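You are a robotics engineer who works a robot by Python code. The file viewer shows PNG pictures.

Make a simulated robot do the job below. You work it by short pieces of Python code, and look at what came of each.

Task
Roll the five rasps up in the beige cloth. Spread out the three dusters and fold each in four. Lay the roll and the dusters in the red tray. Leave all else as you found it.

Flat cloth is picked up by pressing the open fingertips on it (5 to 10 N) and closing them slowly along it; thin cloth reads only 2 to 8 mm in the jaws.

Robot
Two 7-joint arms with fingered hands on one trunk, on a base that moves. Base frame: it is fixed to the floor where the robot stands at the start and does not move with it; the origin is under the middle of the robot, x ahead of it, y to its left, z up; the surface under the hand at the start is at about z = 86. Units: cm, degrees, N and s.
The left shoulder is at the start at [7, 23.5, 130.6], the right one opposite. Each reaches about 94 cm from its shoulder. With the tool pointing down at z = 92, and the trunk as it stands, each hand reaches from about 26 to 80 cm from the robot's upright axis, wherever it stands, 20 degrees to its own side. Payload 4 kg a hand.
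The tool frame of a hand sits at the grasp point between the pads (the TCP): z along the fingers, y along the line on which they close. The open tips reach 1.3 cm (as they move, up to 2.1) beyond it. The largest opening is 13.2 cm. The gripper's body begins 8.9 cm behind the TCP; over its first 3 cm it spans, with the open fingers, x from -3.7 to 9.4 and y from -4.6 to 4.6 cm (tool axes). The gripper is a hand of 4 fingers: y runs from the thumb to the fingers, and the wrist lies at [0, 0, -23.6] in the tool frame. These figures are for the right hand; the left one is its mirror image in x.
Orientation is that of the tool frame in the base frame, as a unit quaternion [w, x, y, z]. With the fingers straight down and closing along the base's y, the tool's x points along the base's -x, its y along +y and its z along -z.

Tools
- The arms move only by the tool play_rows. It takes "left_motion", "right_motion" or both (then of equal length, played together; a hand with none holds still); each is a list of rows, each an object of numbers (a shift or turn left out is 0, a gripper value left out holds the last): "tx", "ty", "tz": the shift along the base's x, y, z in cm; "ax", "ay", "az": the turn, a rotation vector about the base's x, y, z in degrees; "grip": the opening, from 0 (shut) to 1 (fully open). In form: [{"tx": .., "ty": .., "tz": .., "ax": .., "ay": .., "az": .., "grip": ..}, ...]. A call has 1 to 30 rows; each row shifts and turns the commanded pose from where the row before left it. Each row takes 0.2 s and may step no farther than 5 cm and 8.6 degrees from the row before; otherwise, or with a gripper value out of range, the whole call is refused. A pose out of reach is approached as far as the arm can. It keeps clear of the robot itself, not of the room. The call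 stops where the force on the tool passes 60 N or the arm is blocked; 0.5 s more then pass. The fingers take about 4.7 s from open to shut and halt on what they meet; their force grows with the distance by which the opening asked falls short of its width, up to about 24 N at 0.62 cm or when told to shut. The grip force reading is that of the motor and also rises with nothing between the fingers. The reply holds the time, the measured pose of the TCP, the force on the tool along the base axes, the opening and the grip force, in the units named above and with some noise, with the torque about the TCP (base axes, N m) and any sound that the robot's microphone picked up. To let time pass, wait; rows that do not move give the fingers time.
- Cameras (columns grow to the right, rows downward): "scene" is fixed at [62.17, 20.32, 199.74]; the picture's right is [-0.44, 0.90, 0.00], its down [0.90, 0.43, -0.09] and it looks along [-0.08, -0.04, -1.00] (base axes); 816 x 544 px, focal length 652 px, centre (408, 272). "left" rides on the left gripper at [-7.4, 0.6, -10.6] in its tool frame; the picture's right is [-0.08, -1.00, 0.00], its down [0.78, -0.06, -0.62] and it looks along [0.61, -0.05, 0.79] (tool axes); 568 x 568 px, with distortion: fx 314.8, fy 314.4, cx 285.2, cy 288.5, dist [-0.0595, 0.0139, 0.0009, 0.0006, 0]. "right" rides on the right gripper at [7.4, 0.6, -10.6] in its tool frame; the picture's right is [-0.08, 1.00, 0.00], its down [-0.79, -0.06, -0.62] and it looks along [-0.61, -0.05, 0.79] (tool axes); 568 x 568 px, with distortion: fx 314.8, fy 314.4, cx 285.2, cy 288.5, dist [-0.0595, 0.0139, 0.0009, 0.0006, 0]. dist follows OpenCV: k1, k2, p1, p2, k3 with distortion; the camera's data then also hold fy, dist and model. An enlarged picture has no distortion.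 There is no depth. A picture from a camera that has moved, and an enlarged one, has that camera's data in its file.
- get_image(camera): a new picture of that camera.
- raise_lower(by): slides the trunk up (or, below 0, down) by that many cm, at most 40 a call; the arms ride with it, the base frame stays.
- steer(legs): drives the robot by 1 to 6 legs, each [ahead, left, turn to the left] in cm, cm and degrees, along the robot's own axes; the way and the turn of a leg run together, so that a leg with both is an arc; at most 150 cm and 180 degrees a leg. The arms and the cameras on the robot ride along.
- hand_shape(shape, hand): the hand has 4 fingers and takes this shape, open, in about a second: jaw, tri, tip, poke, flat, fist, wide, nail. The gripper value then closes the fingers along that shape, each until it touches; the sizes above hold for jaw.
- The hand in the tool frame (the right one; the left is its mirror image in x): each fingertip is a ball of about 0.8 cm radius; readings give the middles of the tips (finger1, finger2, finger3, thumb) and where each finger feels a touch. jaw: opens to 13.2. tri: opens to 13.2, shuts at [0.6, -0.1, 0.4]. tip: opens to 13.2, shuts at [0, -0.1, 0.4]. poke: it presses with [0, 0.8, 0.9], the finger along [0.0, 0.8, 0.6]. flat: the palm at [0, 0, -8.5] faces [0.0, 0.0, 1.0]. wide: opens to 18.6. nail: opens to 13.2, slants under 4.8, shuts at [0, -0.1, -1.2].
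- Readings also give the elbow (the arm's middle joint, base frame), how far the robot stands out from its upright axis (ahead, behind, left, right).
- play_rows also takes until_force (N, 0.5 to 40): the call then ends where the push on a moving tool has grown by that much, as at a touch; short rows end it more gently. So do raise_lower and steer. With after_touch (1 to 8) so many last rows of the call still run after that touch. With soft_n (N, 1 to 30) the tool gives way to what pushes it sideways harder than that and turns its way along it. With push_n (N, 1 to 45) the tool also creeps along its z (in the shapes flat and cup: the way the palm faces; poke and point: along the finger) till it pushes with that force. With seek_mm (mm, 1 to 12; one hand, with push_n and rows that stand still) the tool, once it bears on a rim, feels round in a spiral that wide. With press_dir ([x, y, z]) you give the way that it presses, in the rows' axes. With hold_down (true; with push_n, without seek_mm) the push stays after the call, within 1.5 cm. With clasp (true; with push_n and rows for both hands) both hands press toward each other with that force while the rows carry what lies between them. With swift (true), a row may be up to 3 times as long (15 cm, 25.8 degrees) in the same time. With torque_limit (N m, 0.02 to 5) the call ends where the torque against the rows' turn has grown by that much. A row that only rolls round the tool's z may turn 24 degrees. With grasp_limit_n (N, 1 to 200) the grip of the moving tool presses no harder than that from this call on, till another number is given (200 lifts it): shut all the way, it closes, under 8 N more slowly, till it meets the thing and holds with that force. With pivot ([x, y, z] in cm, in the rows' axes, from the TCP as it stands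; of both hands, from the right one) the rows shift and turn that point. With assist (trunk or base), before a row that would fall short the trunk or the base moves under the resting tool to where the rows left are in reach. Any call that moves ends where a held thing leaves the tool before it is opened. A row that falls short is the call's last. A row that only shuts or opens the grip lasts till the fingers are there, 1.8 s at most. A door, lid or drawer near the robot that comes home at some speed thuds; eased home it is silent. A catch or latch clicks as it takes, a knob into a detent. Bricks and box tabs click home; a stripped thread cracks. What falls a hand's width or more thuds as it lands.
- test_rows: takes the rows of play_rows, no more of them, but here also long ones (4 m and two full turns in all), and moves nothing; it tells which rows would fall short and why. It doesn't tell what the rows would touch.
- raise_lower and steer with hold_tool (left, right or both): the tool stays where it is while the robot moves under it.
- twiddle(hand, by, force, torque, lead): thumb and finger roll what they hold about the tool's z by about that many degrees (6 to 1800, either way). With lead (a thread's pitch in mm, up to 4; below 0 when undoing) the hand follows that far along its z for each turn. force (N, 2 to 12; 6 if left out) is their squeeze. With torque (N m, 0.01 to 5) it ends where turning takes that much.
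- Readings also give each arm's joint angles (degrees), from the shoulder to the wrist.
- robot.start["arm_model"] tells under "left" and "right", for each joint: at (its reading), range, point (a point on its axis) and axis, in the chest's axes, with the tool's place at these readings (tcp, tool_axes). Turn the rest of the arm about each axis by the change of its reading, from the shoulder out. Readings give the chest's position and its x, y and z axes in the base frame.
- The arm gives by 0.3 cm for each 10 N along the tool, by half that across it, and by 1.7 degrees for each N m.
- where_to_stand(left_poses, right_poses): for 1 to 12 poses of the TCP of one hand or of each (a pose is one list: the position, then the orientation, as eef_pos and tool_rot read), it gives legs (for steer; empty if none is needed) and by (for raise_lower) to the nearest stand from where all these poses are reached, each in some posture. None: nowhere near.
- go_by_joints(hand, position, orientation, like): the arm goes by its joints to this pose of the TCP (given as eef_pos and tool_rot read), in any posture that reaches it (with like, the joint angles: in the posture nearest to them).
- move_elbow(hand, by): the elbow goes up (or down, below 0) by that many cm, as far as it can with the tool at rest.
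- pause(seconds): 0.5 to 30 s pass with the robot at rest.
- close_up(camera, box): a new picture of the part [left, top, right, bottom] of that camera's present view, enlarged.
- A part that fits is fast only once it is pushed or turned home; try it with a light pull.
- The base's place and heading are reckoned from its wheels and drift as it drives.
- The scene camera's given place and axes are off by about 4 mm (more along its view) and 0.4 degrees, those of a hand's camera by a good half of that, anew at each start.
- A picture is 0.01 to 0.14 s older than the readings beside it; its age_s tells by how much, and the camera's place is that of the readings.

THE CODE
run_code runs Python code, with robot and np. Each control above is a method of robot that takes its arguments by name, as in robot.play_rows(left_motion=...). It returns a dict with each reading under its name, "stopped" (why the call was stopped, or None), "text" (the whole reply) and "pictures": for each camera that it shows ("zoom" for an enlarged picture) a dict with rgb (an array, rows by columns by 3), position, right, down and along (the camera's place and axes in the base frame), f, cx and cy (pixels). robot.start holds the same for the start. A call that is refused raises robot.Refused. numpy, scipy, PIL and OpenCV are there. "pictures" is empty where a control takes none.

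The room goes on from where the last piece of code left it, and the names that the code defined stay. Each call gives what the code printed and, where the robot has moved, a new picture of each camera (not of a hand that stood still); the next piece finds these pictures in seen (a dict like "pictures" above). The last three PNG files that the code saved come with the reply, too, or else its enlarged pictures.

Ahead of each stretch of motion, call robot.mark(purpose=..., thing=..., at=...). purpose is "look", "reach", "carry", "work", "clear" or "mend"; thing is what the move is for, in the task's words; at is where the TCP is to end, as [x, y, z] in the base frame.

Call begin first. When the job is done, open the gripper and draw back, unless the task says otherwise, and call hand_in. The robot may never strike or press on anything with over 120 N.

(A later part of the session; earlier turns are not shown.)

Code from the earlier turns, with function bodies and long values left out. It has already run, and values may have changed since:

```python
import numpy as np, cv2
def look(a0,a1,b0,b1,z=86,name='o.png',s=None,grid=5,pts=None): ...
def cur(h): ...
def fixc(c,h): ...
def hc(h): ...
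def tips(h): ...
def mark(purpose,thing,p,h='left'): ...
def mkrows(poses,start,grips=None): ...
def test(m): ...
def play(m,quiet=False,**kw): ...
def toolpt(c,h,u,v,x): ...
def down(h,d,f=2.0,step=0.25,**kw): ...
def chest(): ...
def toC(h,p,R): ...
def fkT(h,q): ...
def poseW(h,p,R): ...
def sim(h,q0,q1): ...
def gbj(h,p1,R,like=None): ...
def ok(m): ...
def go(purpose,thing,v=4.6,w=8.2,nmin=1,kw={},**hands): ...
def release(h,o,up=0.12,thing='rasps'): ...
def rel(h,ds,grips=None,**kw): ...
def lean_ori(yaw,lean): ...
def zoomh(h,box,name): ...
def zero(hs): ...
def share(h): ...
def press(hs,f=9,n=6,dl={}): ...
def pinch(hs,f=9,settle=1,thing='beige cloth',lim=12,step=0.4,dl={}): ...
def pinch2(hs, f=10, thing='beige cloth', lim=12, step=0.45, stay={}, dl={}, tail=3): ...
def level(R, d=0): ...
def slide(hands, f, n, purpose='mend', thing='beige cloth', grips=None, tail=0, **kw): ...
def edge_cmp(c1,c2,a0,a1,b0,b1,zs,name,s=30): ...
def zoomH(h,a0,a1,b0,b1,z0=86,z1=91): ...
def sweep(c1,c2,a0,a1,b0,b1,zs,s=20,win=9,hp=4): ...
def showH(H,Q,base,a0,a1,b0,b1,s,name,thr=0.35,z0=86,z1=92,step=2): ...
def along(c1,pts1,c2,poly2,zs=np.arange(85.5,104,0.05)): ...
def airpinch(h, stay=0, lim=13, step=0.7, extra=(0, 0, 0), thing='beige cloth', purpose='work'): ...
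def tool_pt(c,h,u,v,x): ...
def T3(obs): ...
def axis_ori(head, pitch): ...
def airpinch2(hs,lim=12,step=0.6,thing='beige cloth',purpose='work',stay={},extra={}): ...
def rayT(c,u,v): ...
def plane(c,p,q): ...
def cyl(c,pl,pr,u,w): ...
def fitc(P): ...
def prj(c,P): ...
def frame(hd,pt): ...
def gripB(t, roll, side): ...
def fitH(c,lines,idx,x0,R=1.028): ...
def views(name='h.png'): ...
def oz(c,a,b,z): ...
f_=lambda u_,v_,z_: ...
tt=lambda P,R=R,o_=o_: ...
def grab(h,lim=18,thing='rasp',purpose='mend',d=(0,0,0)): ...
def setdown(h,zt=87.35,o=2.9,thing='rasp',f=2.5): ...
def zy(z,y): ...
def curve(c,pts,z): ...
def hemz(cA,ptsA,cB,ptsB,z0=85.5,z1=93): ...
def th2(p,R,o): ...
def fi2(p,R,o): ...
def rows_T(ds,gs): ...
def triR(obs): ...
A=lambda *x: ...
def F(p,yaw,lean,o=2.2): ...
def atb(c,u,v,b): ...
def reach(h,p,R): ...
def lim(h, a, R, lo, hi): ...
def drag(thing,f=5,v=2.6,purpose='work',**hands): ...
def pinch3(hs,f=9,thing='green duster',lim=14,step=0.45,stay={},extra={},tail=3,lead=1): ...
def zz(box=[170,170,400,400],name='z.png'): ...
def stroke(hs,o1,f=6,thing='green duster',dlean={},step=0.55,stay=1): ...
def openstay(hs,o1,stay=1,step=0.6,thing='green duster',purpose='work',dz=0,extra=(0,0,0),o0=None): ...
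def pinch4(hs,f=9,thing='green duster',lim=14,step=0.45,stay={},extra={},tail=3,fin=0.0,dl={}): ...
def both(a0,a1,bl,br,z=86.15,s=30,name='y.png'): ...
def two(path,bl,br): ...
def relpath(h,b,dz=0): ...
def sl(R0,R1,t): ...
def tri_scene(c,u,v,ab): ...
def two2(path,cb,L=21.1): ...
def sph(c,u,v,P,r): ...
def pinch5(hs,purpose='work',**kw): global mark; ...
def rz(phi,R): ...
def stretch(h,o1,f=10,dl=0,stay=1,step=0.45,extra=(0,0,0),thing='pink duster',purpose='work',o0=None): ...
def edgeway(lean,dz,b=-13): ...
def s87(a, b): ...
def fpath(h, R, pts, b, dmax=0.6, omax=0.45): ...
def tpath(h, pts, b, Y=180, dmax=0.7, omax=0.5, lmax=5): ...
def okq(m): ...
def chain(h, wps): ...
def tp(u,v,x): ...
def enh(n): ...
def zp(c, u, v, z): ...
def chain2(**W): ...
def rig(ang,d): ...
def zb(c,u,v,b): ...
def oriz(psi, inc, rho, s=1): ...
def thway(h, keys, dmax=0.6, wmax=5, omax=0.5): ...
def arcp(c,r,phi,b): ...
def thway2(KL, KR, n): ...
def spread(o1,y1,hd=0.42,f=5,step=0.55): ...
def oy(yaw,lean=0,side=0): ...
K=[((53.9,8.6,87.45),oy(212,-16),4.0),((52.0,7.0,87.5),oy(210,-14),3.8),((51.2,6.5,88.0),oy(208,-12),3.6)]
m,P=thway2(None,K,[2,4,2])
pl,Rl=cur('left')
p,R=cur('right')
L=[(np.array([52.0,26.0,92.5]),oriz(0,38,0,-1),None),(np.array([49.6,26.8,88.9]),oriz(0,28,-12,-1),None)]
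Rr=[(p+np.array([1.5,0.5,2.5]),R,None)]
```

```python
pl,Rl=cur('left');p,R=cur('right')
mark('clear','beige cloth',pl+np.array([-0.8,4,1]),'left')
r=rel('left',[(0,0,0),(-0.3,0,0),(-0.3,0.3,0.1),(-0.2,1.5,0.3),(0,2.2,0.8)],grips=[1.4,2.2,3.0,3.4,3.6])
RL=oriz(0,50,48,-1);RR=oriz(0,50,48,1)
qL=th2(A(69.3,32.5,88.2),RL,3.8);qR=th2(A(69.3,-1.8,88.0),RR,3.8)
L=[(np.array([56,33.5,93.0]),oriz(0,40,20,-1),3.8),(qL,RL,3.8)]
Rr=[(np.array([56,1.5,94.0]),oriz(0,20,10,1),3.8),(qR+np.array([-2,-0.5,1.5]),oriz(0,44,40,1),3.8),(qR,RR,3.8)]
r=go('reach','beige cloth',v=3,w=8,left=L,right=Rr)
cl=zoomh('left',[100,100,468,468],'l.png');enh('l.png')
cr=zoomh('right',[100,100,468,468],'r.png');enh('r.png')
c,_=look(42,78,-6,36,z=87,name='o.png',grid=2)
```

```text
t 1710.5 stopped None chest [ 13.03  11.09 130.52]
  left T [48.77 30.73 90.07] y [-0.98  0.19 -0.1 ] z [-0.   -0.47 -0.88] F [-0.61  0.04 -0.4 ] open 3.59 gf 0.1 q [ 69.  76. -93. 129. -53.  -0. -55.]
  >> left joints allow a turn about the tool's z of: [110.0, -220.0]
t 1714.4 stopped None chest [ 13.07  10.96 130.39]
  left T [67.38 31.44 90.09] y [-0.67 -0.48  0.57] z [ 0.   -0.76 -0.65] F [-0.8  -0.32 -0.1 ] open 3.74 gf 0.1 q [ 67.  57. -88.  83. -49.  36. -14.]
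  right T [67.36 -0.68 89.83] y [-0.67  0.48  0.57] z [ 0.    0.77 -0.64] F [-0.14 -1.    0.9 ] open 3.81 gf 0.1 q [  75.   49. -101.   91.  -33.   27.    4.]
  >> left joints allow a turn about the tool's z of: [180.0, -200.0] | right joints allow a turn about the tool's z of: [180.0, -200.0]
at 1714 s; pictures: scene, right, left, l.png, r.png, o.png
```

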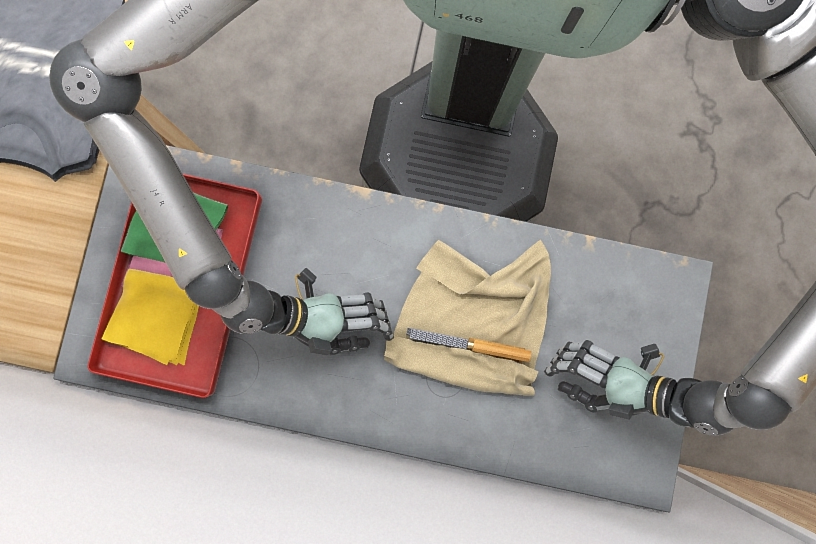

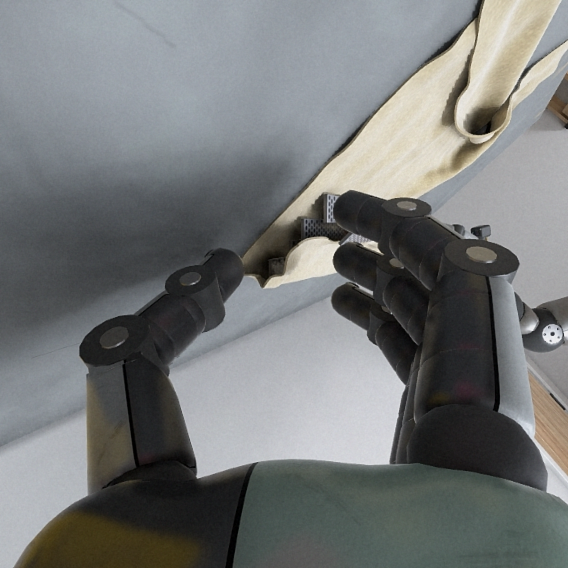

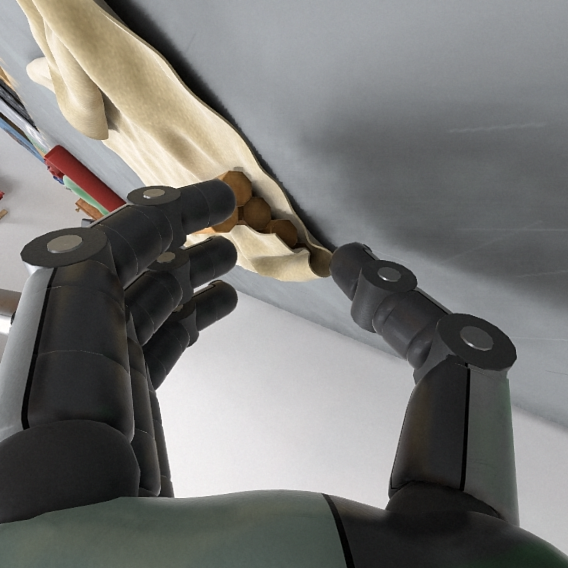

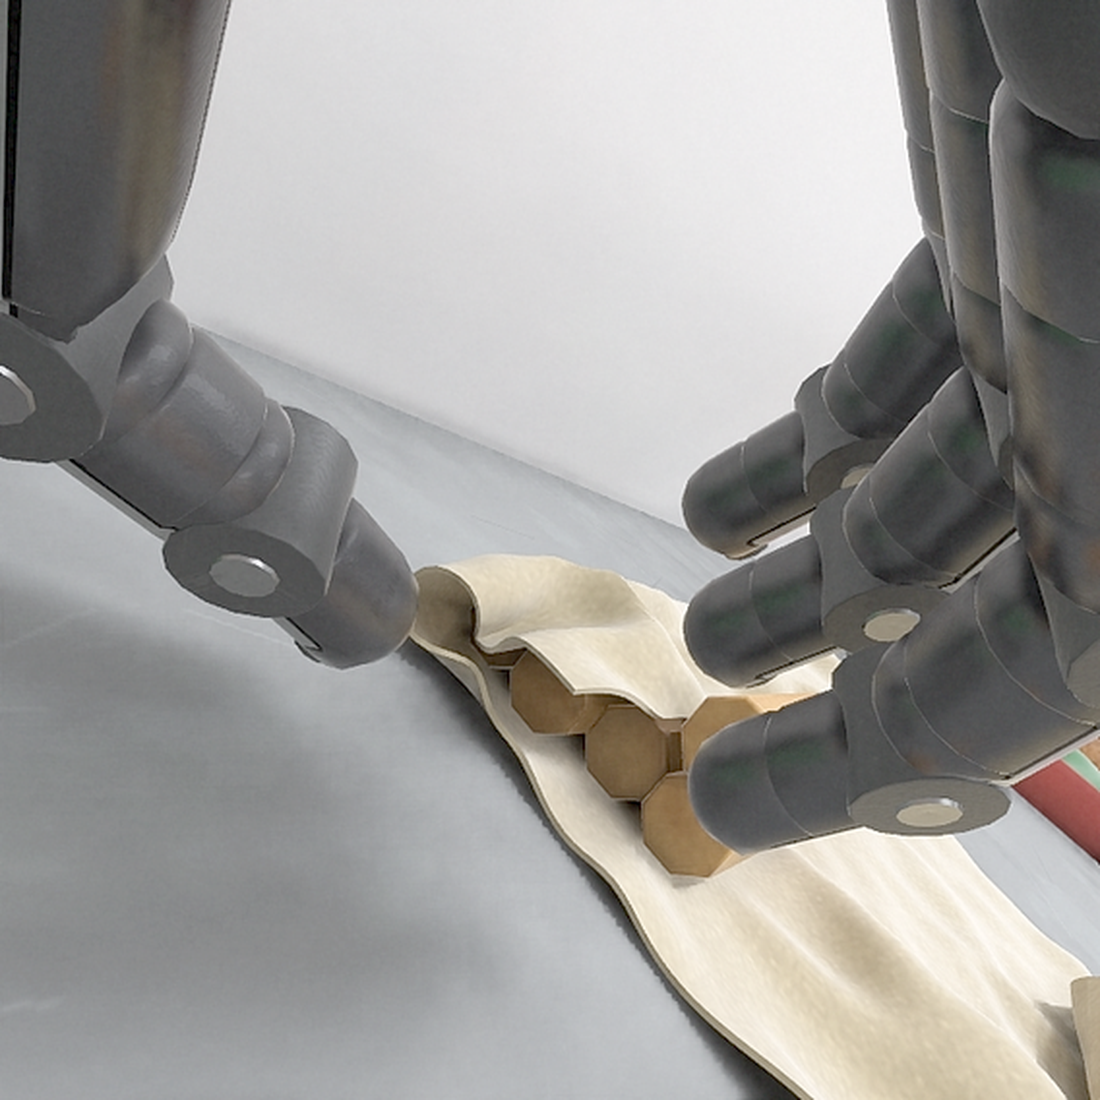

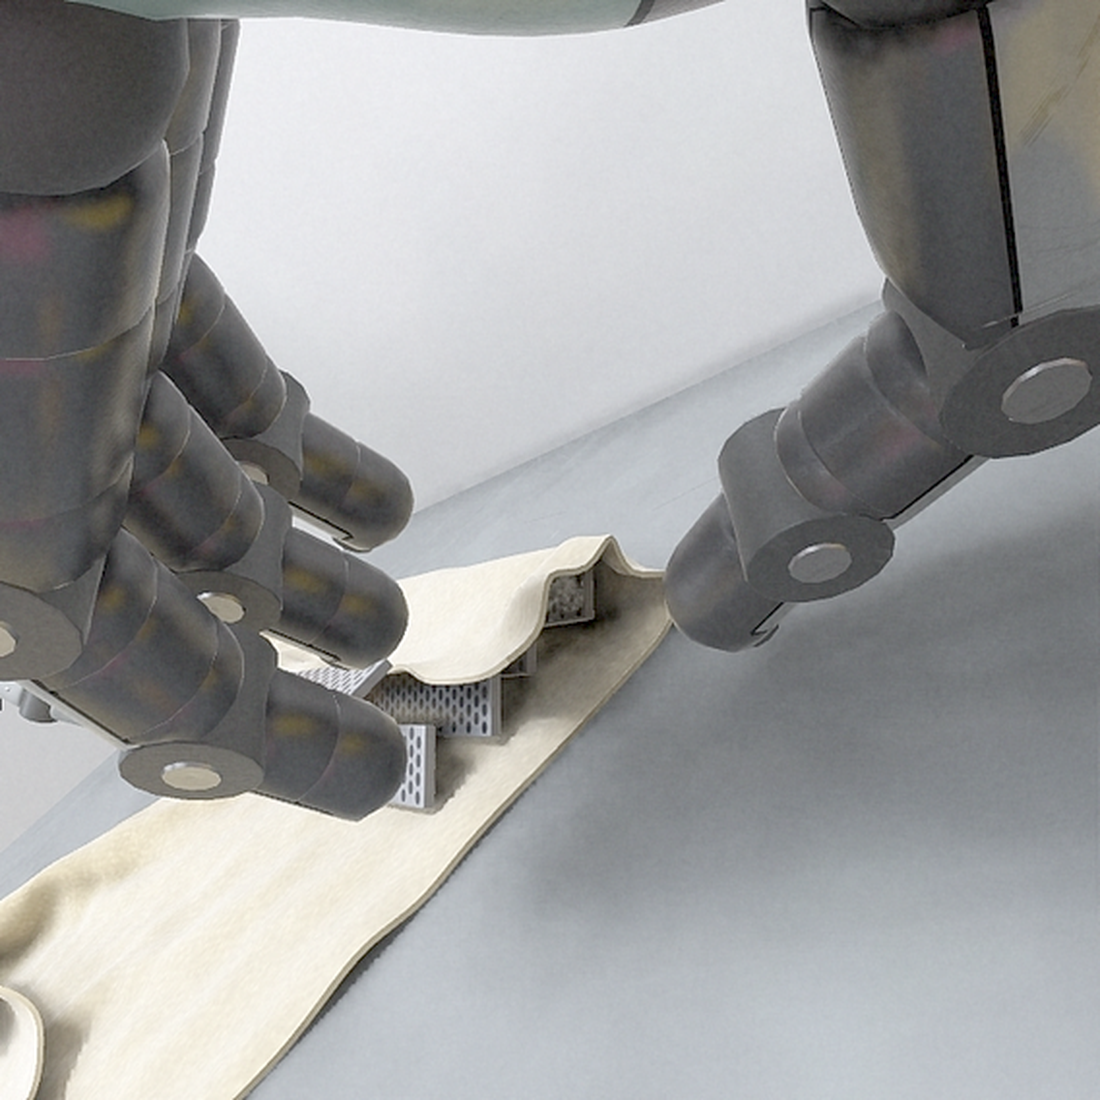

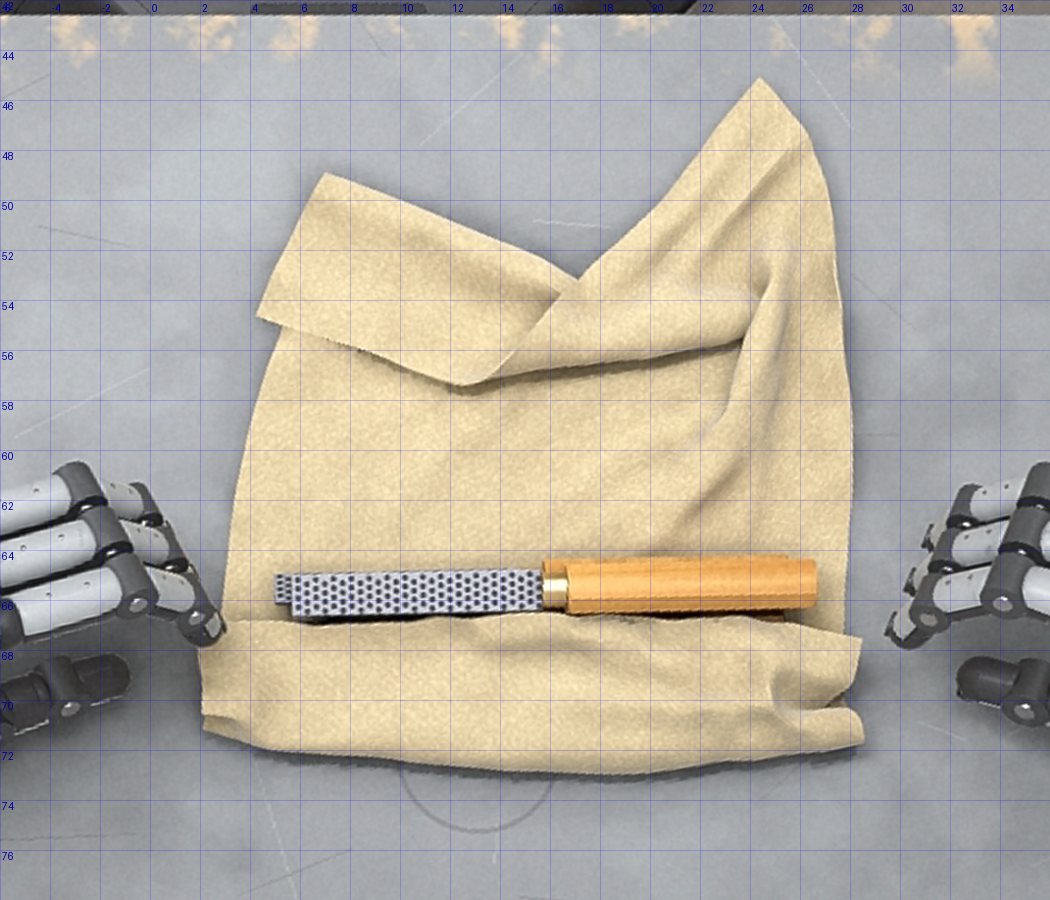

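```python
for u,v in [(385,672),(440,685),(490,672),(540,625),(550,575),(608,538),(660,572)]: print('R',(u,v),zb(cr,u,v,2.0))
for u,v in [(432,730),(432,808),(497,680),(497,737),(535,675),(592,620),(388,665)]: print('Rblade',(u,v),zb(cr,u,v,5.2))
for u,v,b in [(575,693,28.45),(520,643,28.2),(482,648,27.5),(470,590,28.2),(430,567,28.4),(680,718,25.5),(610,692,27)]: print('L',(u,v),zb(cl,u,v,b))
for u,v in [(550,690),(627,750),(683,825),(725,738),(500,650)]: print('butt',(u,v),zb(cl,u,v,25.5))
print(tips('left'),tips('right'))
```

```text
R (385, 672) [65.62  2.   89.9 ]
R (440, 685) [66.16  2.   89.09]
R (490, 672) [66.97  2.   88.61]
R (540, 625) [68.26  2.   88.52]
R (550, 575) [69.04  2.   89.02]
R (608, 538) [70.51  2.   88.68]
R (660, 572) [70.98  2.   87.44]
Rblade (432, 730) [66.51  5.2  87.62]
Rblade (432, 808) [65.49  5.2  86.54]
Rblade (497, 680) [68.25  5.2  87.32]
Rblade (497, 737) [67.44  5.2  86.48]
Rblade (535, 675) [68.99  5.2  86.76]
Rblade (592, 620) [70.92  5.2  86.6 ]
Rblade (388, 665) [66.71  5.2  89.2 ]
L (575, 693) [67.15 28.45 88.19]
L (520, 643) [68.72 28.2  87.93]
L (482, 648) [69.67 27.5  86.98]
L (470, 590) [70.29 28.2  87.87]
L (430, 567) [71.23 28.4  87.63]
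L (680, 718) [66.33 25.5  88.37]
L (610, 692) [67.22 27.   88.18]
butt (550, 690) [68.83 25.5  86.69]
butt (627, 750) [66.71 25.5  87.1 ]
butt (683, 825) [64.91 25.5  86.95]
butt (725, 738) [65.43 25.5  88.75]
butt (500, 650) [70.38 25.5  86.41]
[[63.86 30.71 90.16]
 [65.56 29.84 91.28]
 [67.23 28.73 92.44]
 [69.24 32.51 88.23]] [[63.86  0.08 89.92]
 [65.45  1.   91.06]
 [67.28  2.01 92.25]
 [69.39 -1.69 87.88]]
at 1714 s; pictures: none, as the robot has not moved
```

```python
KL=[((67.6,29.8,87.35),oriz(0,42,42,-1),4.2),((67.5,27.2,87.3),oriz(0,42,42,-1),4.8),((67.7,27.0,88.6),oriz(0,44,50,-1),4.4),((67.8,26.6,89.9),oriz(0,45,55,-1),3.8)]
KR=[((68.0,0.5,87.45),oriz(0,42,42,1),4.2),((68.0,3.0,87.4),oriz(0,42,42,1),4.8),((68.0,3.1,88.6),oriz(0,44,50,1),4.4),((68.0,3.3,89.7),oriz(0,45,55,1),3.8)]
m,P=thway2(KL[:2],KR[:2],[4,4]);print(ok(m))
mark('reach','beige cloth',P['left'][-1][0],'left');r=play(m);print(tips('left'),tips('right'))
cl=zoomh('left',[100,100,468,468],'l.png');enh('l.png')
cr=zoomh('right',[100,100,468,468],'r.png');enh('r.png')
```

```text
True
t 1716.5 stopped None chest [ 13.08  10.97 130.41]
  left T [64.99 25.78 89.12] y [-0.74 -0.5   0.45] z [ 0.   -0.67 -0.74] F [-0.85  0.31  0.2 ] open 4.76 gf 0.0 q [ 68.  56. -90.  95. -48.  20.  -9.]
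  right T [65.53  4.42 89.18] y [-0.74  0.5   0.45] z [ 0.    0.67 -0.74] F [ 0.57 -1.06  1.  ] open 4.74 gf 0.1 q [  77.   43. -102.   97.  -36.   14.    6.]
  >> left joints allow a turn about the tool's z of: [180.0, -190.0] | right joints allow a turn about the tool's z of: [180.0, -190.0]
[[61.07 25.05 89.06]
 [62.6  23.79 90.22]
 [64.24 22.58 91.33]
 [67.45 27.14 87.45]] [[61.58  5.18 89.03]
 [63.15  6.32 90.24]
 [64.79  7.62 91.23]
 [68.06  2.95 87.25]]
at 1716 s; pictures: scene, right, left, l.png, r.png
```

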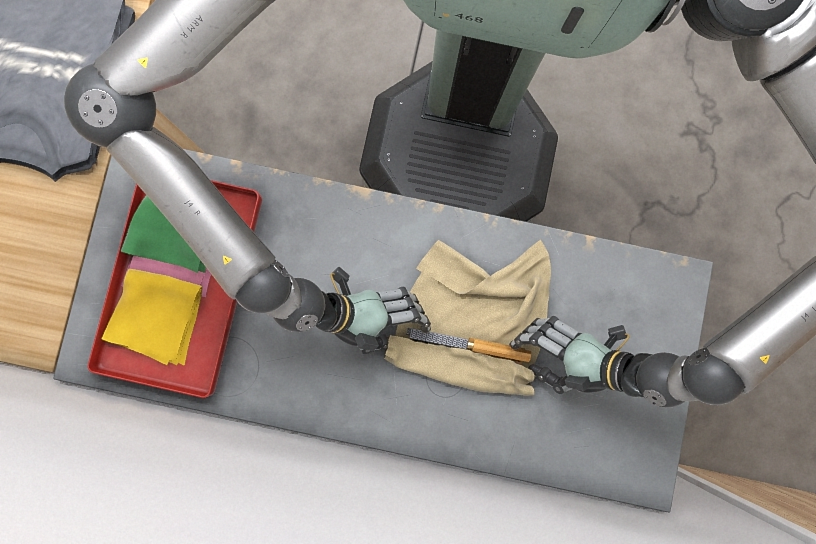

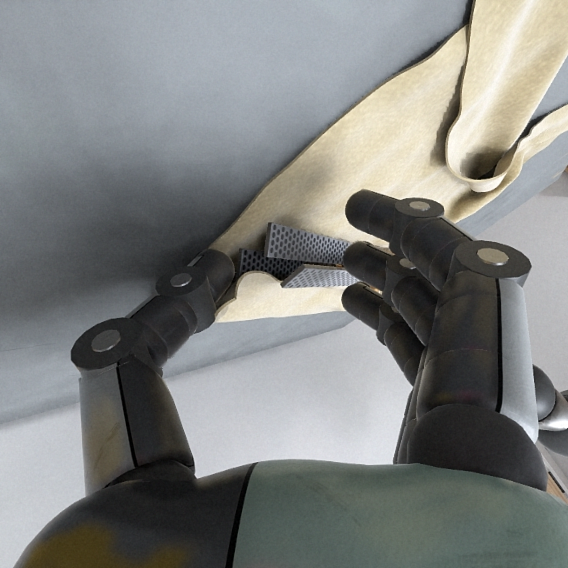

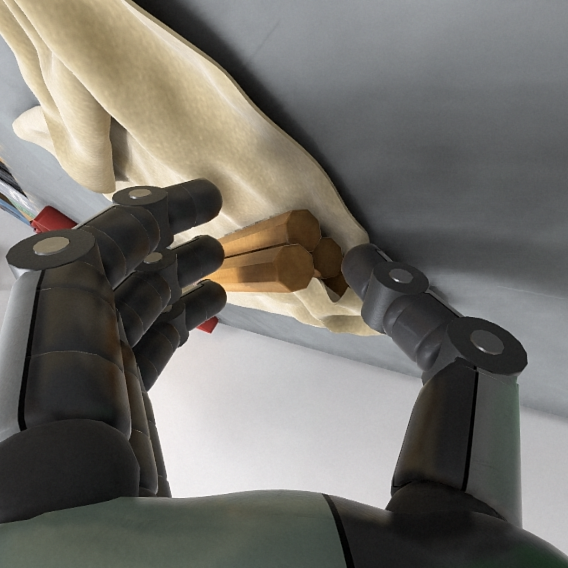

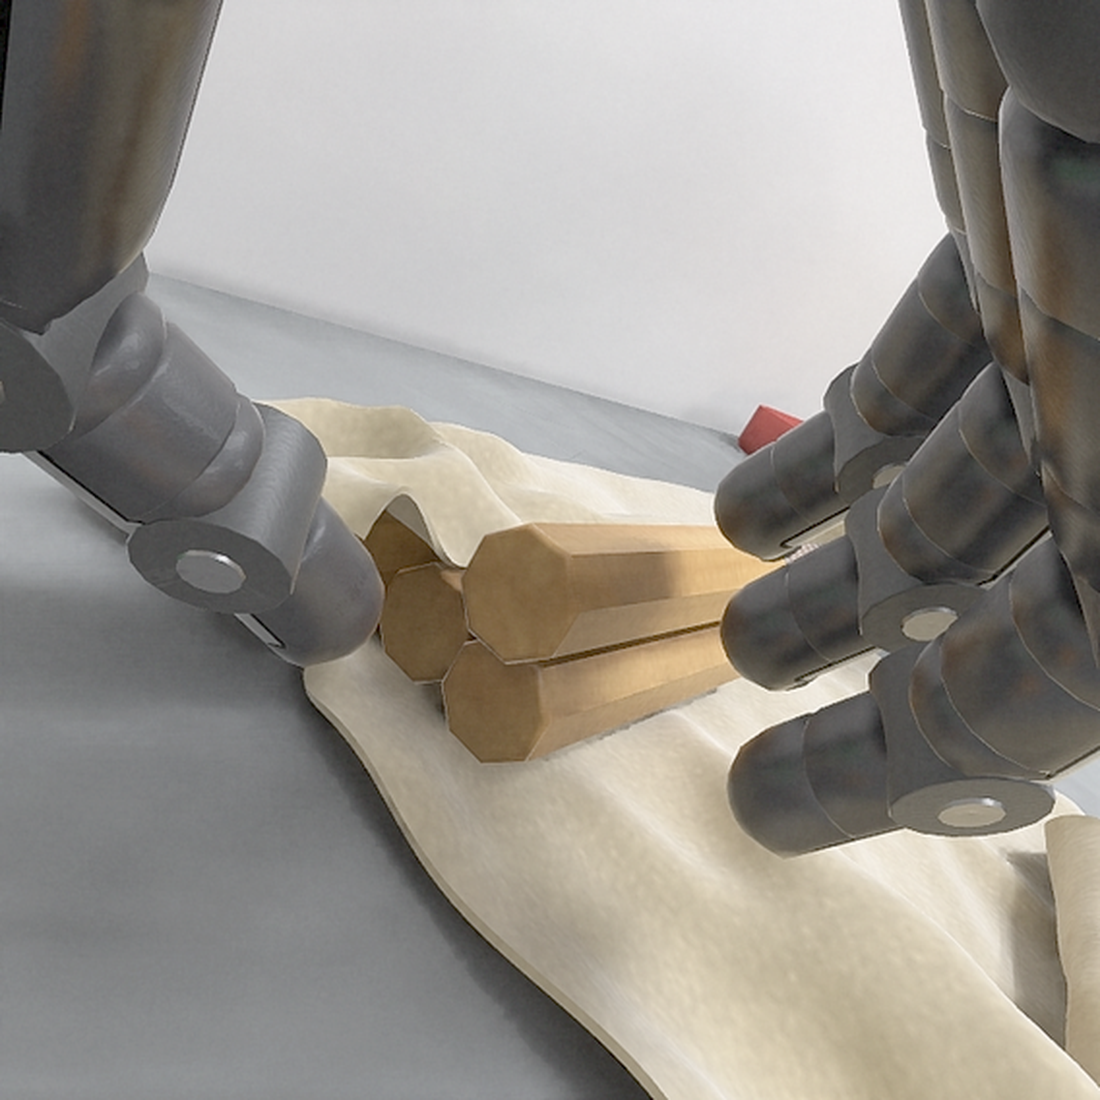

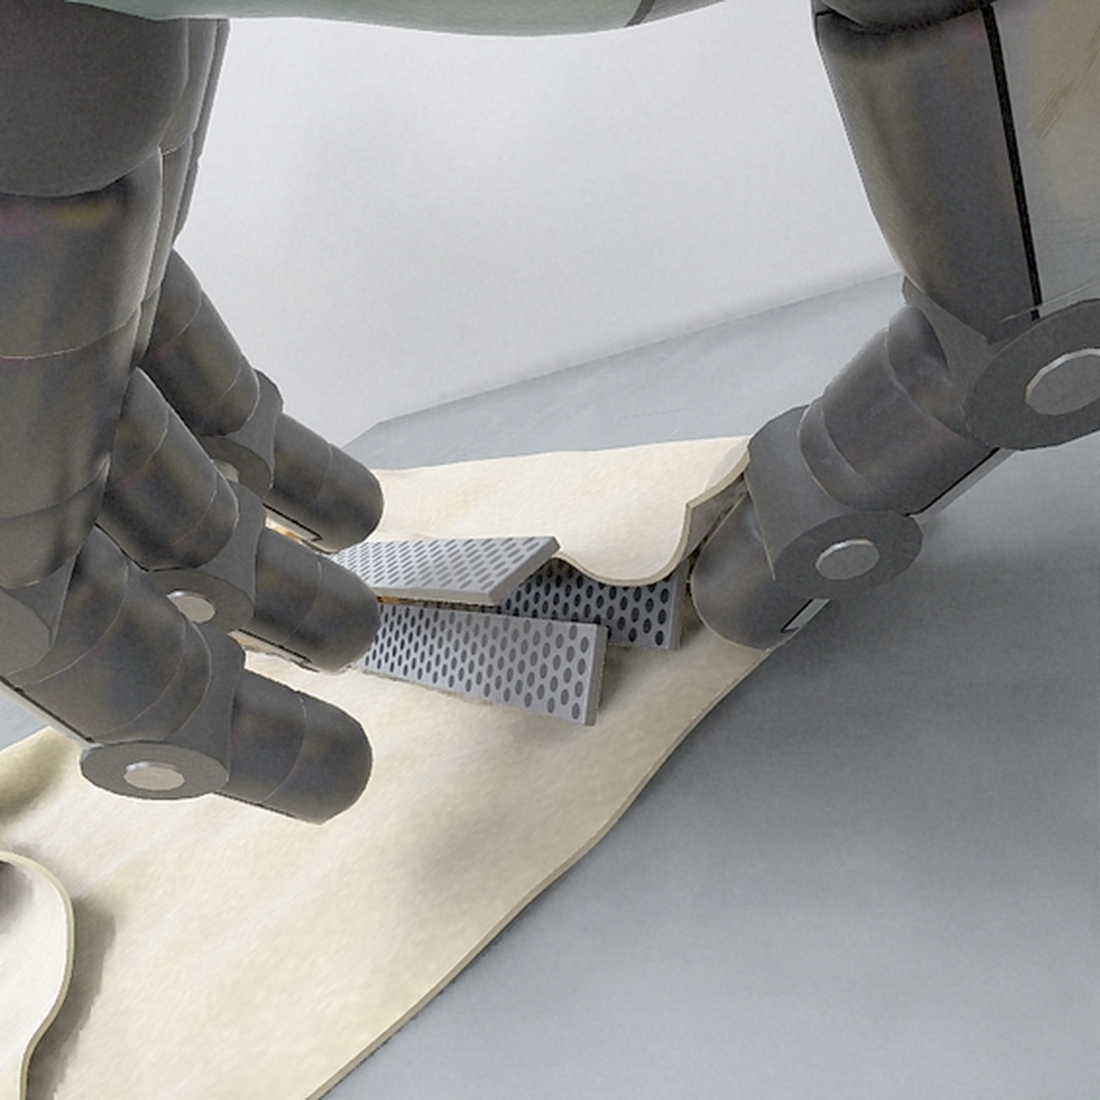

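```python
c,_=look(61,75,20,36,z=88.2,name='o.png',grid=1)
c,_=look(61,75,-5,11,z=88.6,name='o2.png',grid=1)
cl2=zoomh('left',[270,230,410,370],'l.png');enh('l.png')
```

```text
at 1716 s; pictures: o.png, o2.png, l.png
```

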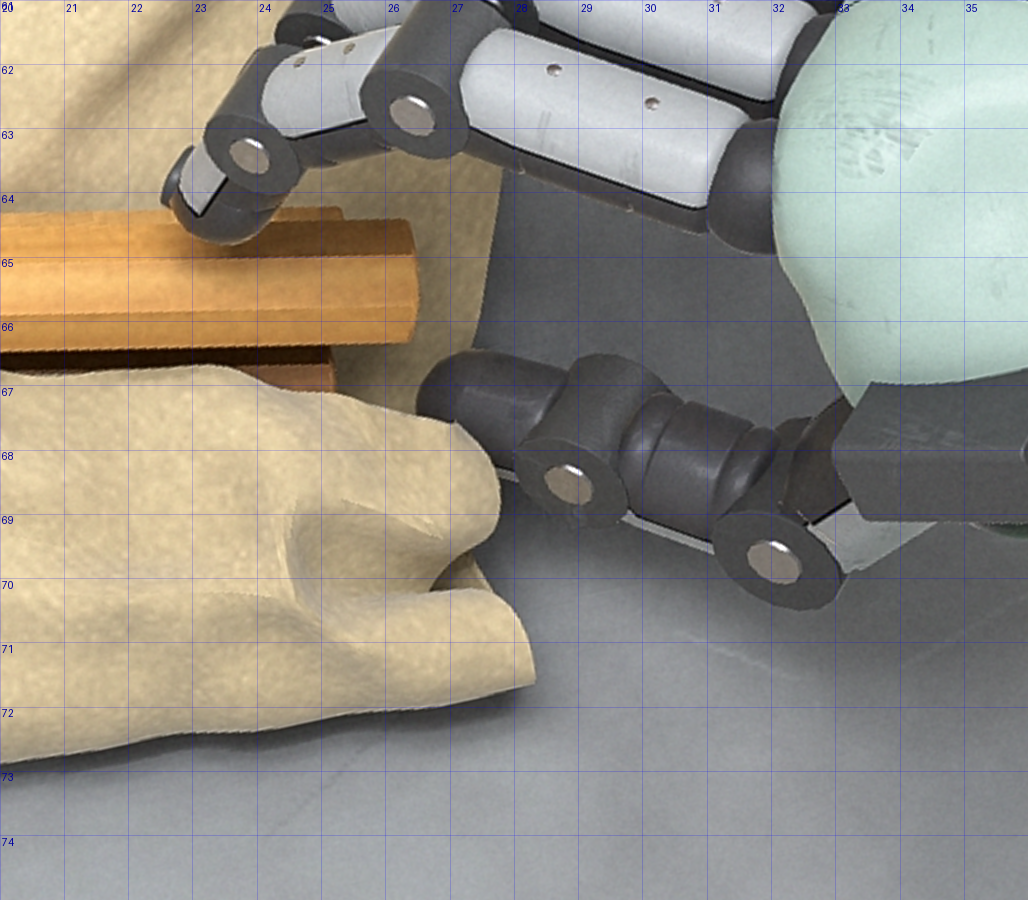

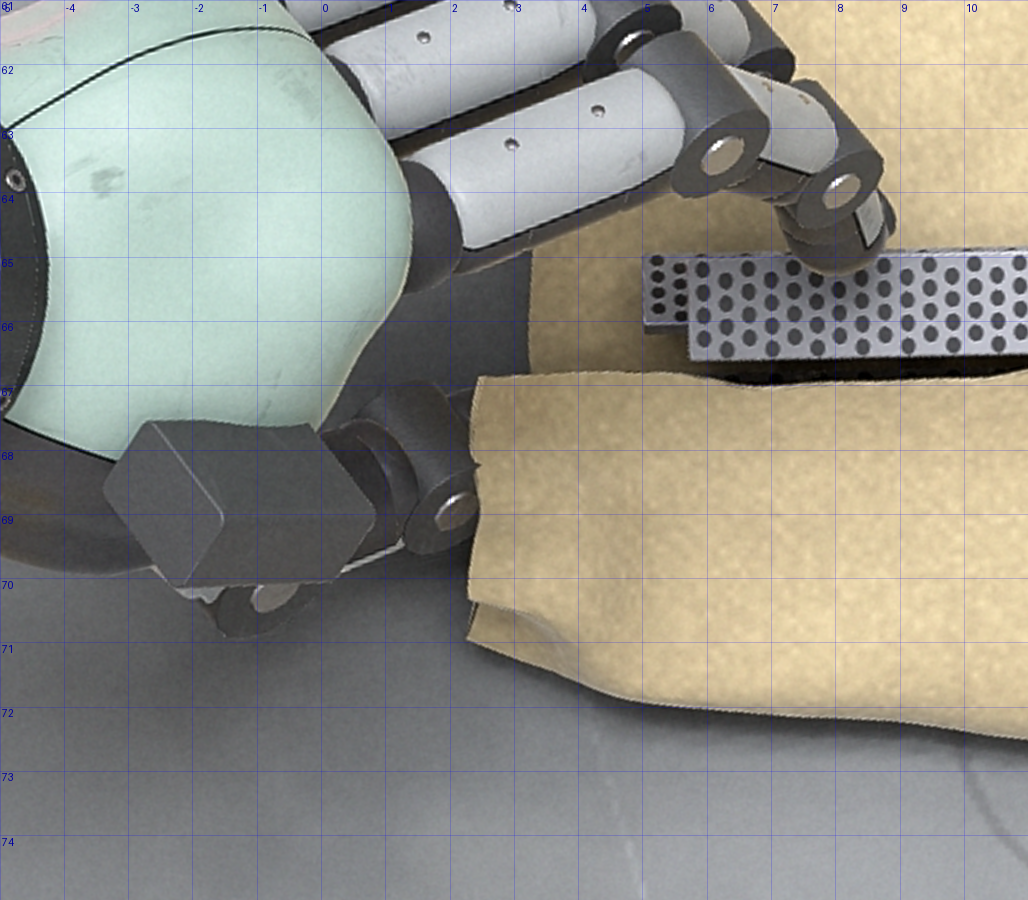

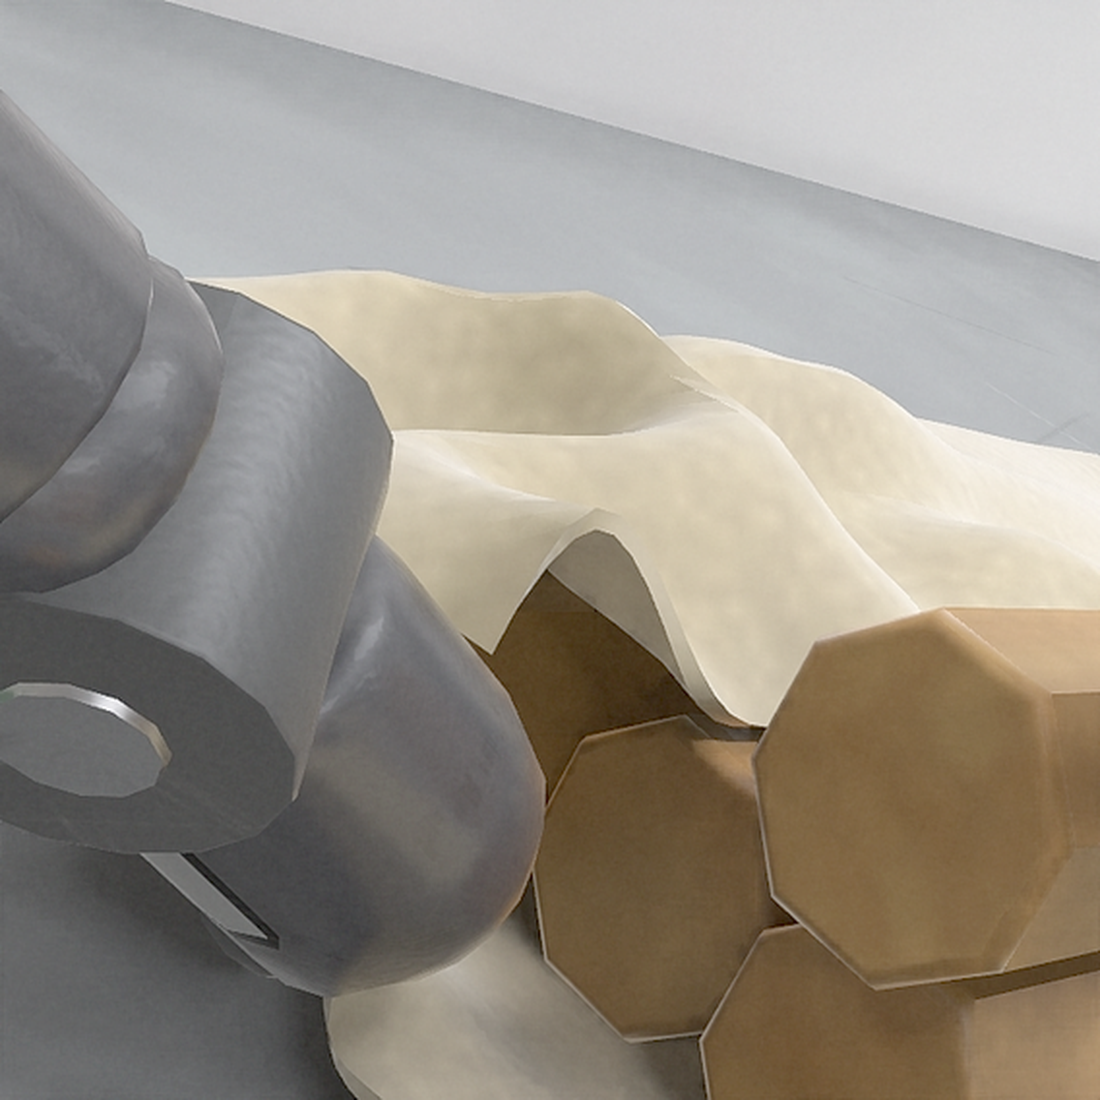

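```python
KL=[((67.7,27.4,87.1),oriz(0,42,42,-1),4.8),((68.6,26.5,87.15),oriz(0,42,42,-1),4.8),((68.6,26.3,88.5),oriz(0,44,50,-1),4.6)]
KR=[((68.0,3.0,87.4),oriz(0,42,42,1),4.8),((68.0,3.0,87.4),oriz(0,42,42,1),4.8),((68.0,3.1,88.5),oriz(0,44,50,1),4.6)]
m,P=thway2(KL,KR,[1,3,3]);print(ok(m))
mark('reach','beige cloth',P['left'][-1][0],'left');r=play(m);print(tips('left'),tips('right'))
c,_=look(61,75,20,36,z=89.2,name='o.png',grid=1)
cl=zoomh('left',[130,130,438,438],'l.png');enh('l.png')
cr=zoomh('right',[130,130,438,438],'r.png');enh('r.png')
```

```text
True
t 1718.4 stopped None chest [ 13.09  10.97 130.41]
  left T [66.53 24.87 90.52] y [-0.64 -0.55  0.53] z [-0.   -0.69 -0.72] F [-0.66  0.26 -0.1 ] open 4.61 gf 0.0 q [ 69.  54. -87.  92. -49.  22.  -2.]
  right T [65.88  4.61 90.5 ] y [-0.64  0.55  0.53] z [-0.    0.69 -0.72] F [ 0.01 -0.82  0.8 ] open 4.61 gf 0.1 q [  76.   44. -100.   96.  -37.   16.   13.]
  >> left joints allow a turn about the tool's z of: [190.0, -180.0] | right joints allow a turn about the tool's z of: [170.0, -200.0]
[[62.85 23.83 90.82]
 [64.52 22.77 91.76]
 [66.3  21.8  92.88]
 [68.68 26.4  88.59]] [[62.17  5.67 90.67]
 [63.95  6.7  91.72]
 [65.67  7.79 92.79]
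 [68.01  2.96 88.39]]
at 1718 s; pictures: scene, right, left, o.png, l.png, r.png
```

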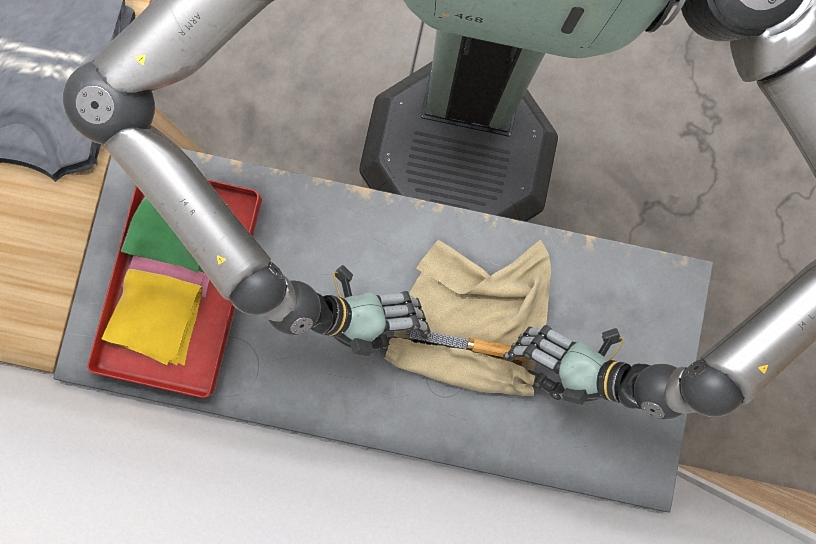

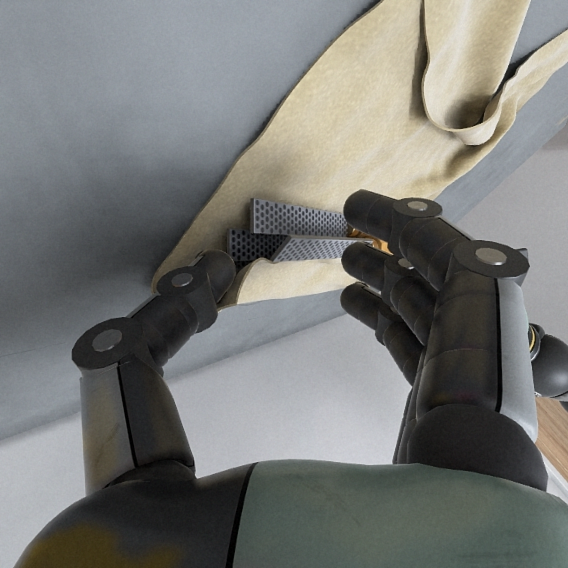

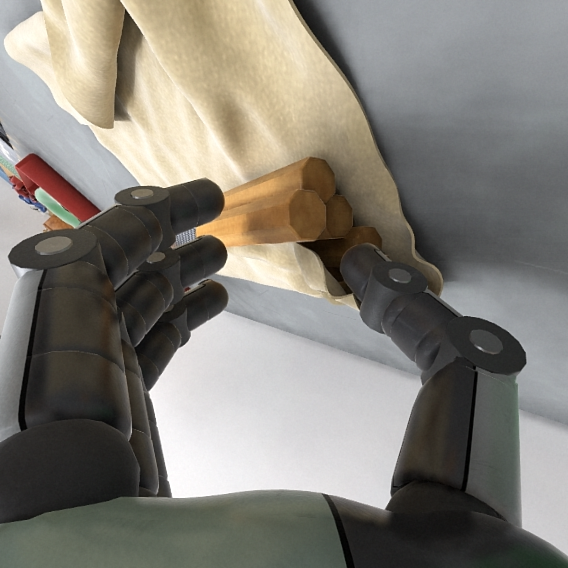

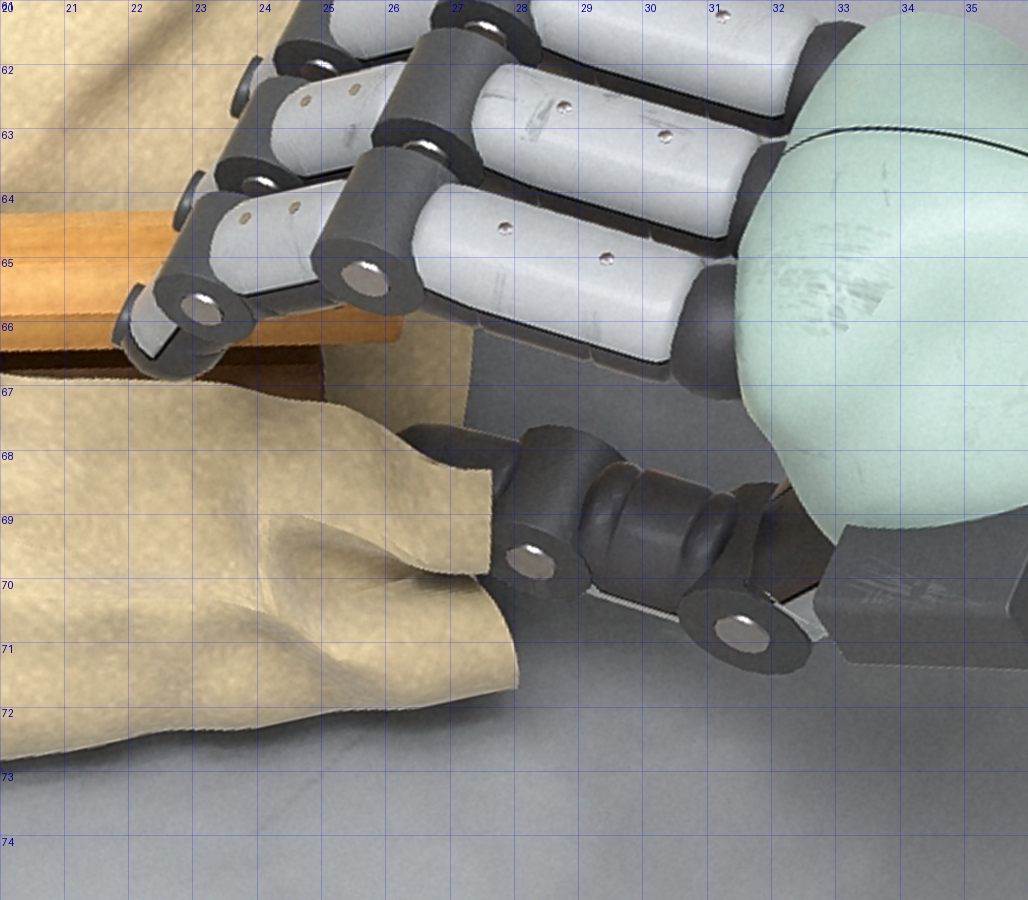

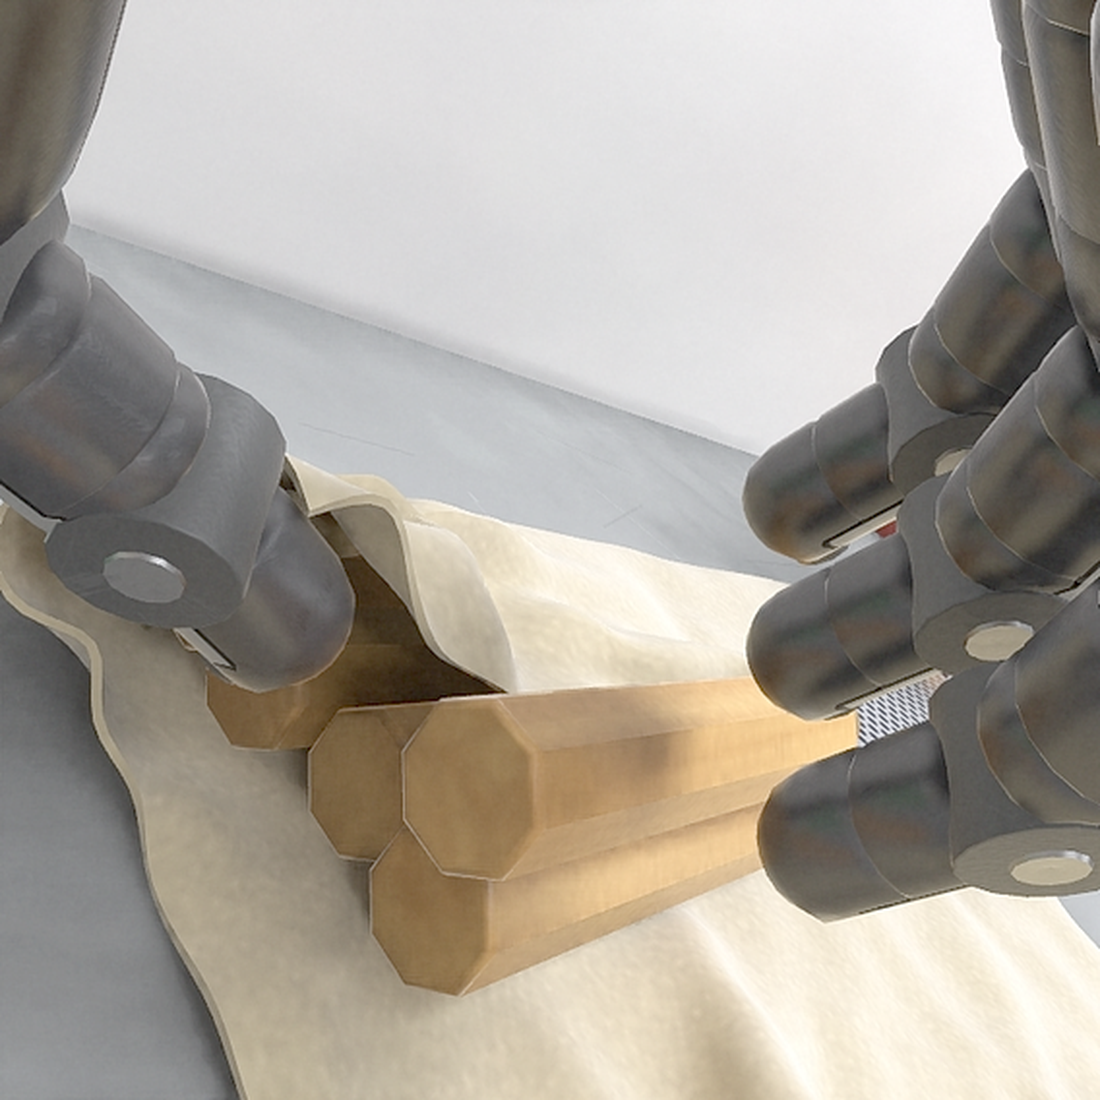

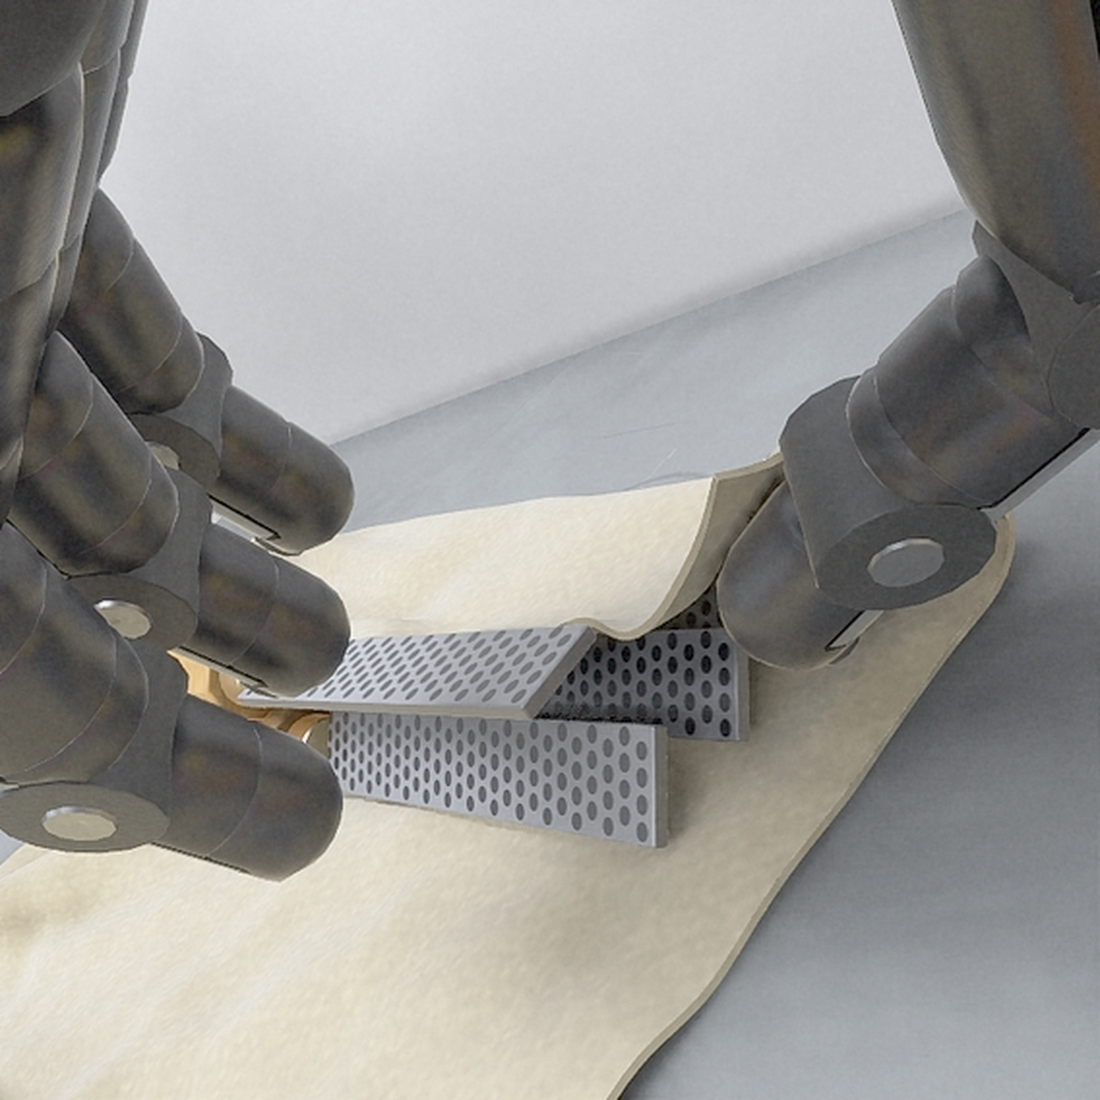

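```python
KL=[((68.9,26.2,89.15),oriz(0,44,60,-1),4.2),((69.3,25.5,89.45),oriz(0,43,72,-1),3.6)]
KR=[((68.3,3.2,89.2),oriz(0,44,60,1),4.2),((68.7,3.7,89.6),oriz(0,43,72,1),3.6)]
m,P=thway2(KL,KR,[2,3]);print(ok(m))
mark('reach','beige cloth',P['left'][-1][0],'left');r=play(m);print(tips('left'),tips('right'))
c,_=look(61,77,-4,34,z=90,name='o.png',grid=1)
cl=zoomh('left',[130,130,438,438],'l.png');enh('l.png')
cr=zoomh('right',[130,130,438,438],'r.png');enh('r.png')
```

```text
True
t 1720.0 stopped None chest [ 13.11  10.98 130.41]
  left T [68.45 23.81 91.52] y [-0.31 -0.69  0.65] z [ 0.   -0.69 -0.73] F [-0.51  0.02  0.1 ] open 3.64 gf 0.1 q [ 68.  51. -83.  89. -53.  21.  20.]
  right T [67.88  5.37 91.77] y [-0.31  0.7   0.65] z [ 0.    0.68 -0.73] F [-0.31 -1.26  0.7 ] open 3.55 gf 0.1 q [ 76.  41. -95.  93. -43.  16.  34.]
  >> left joints allow a turn about the tool's z of: [220.0, -160.0] | right joints allow a turn about the tool's z of: [150.0, -230.0]
[[65.46 22.19 92.34]
 [67.64 21.67 92.87]
 [69.83 21.1  93.33]
 [69.35 25.47 89.51]] [[64.89  7.   92.63]
 [67.08  7.58 93.06]
 [69.28  8.08 93.55]
 [68.68  3.72 89.79]]
at 1720 s; pictures: scene, right, left, o.png, l.png, r.png
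```

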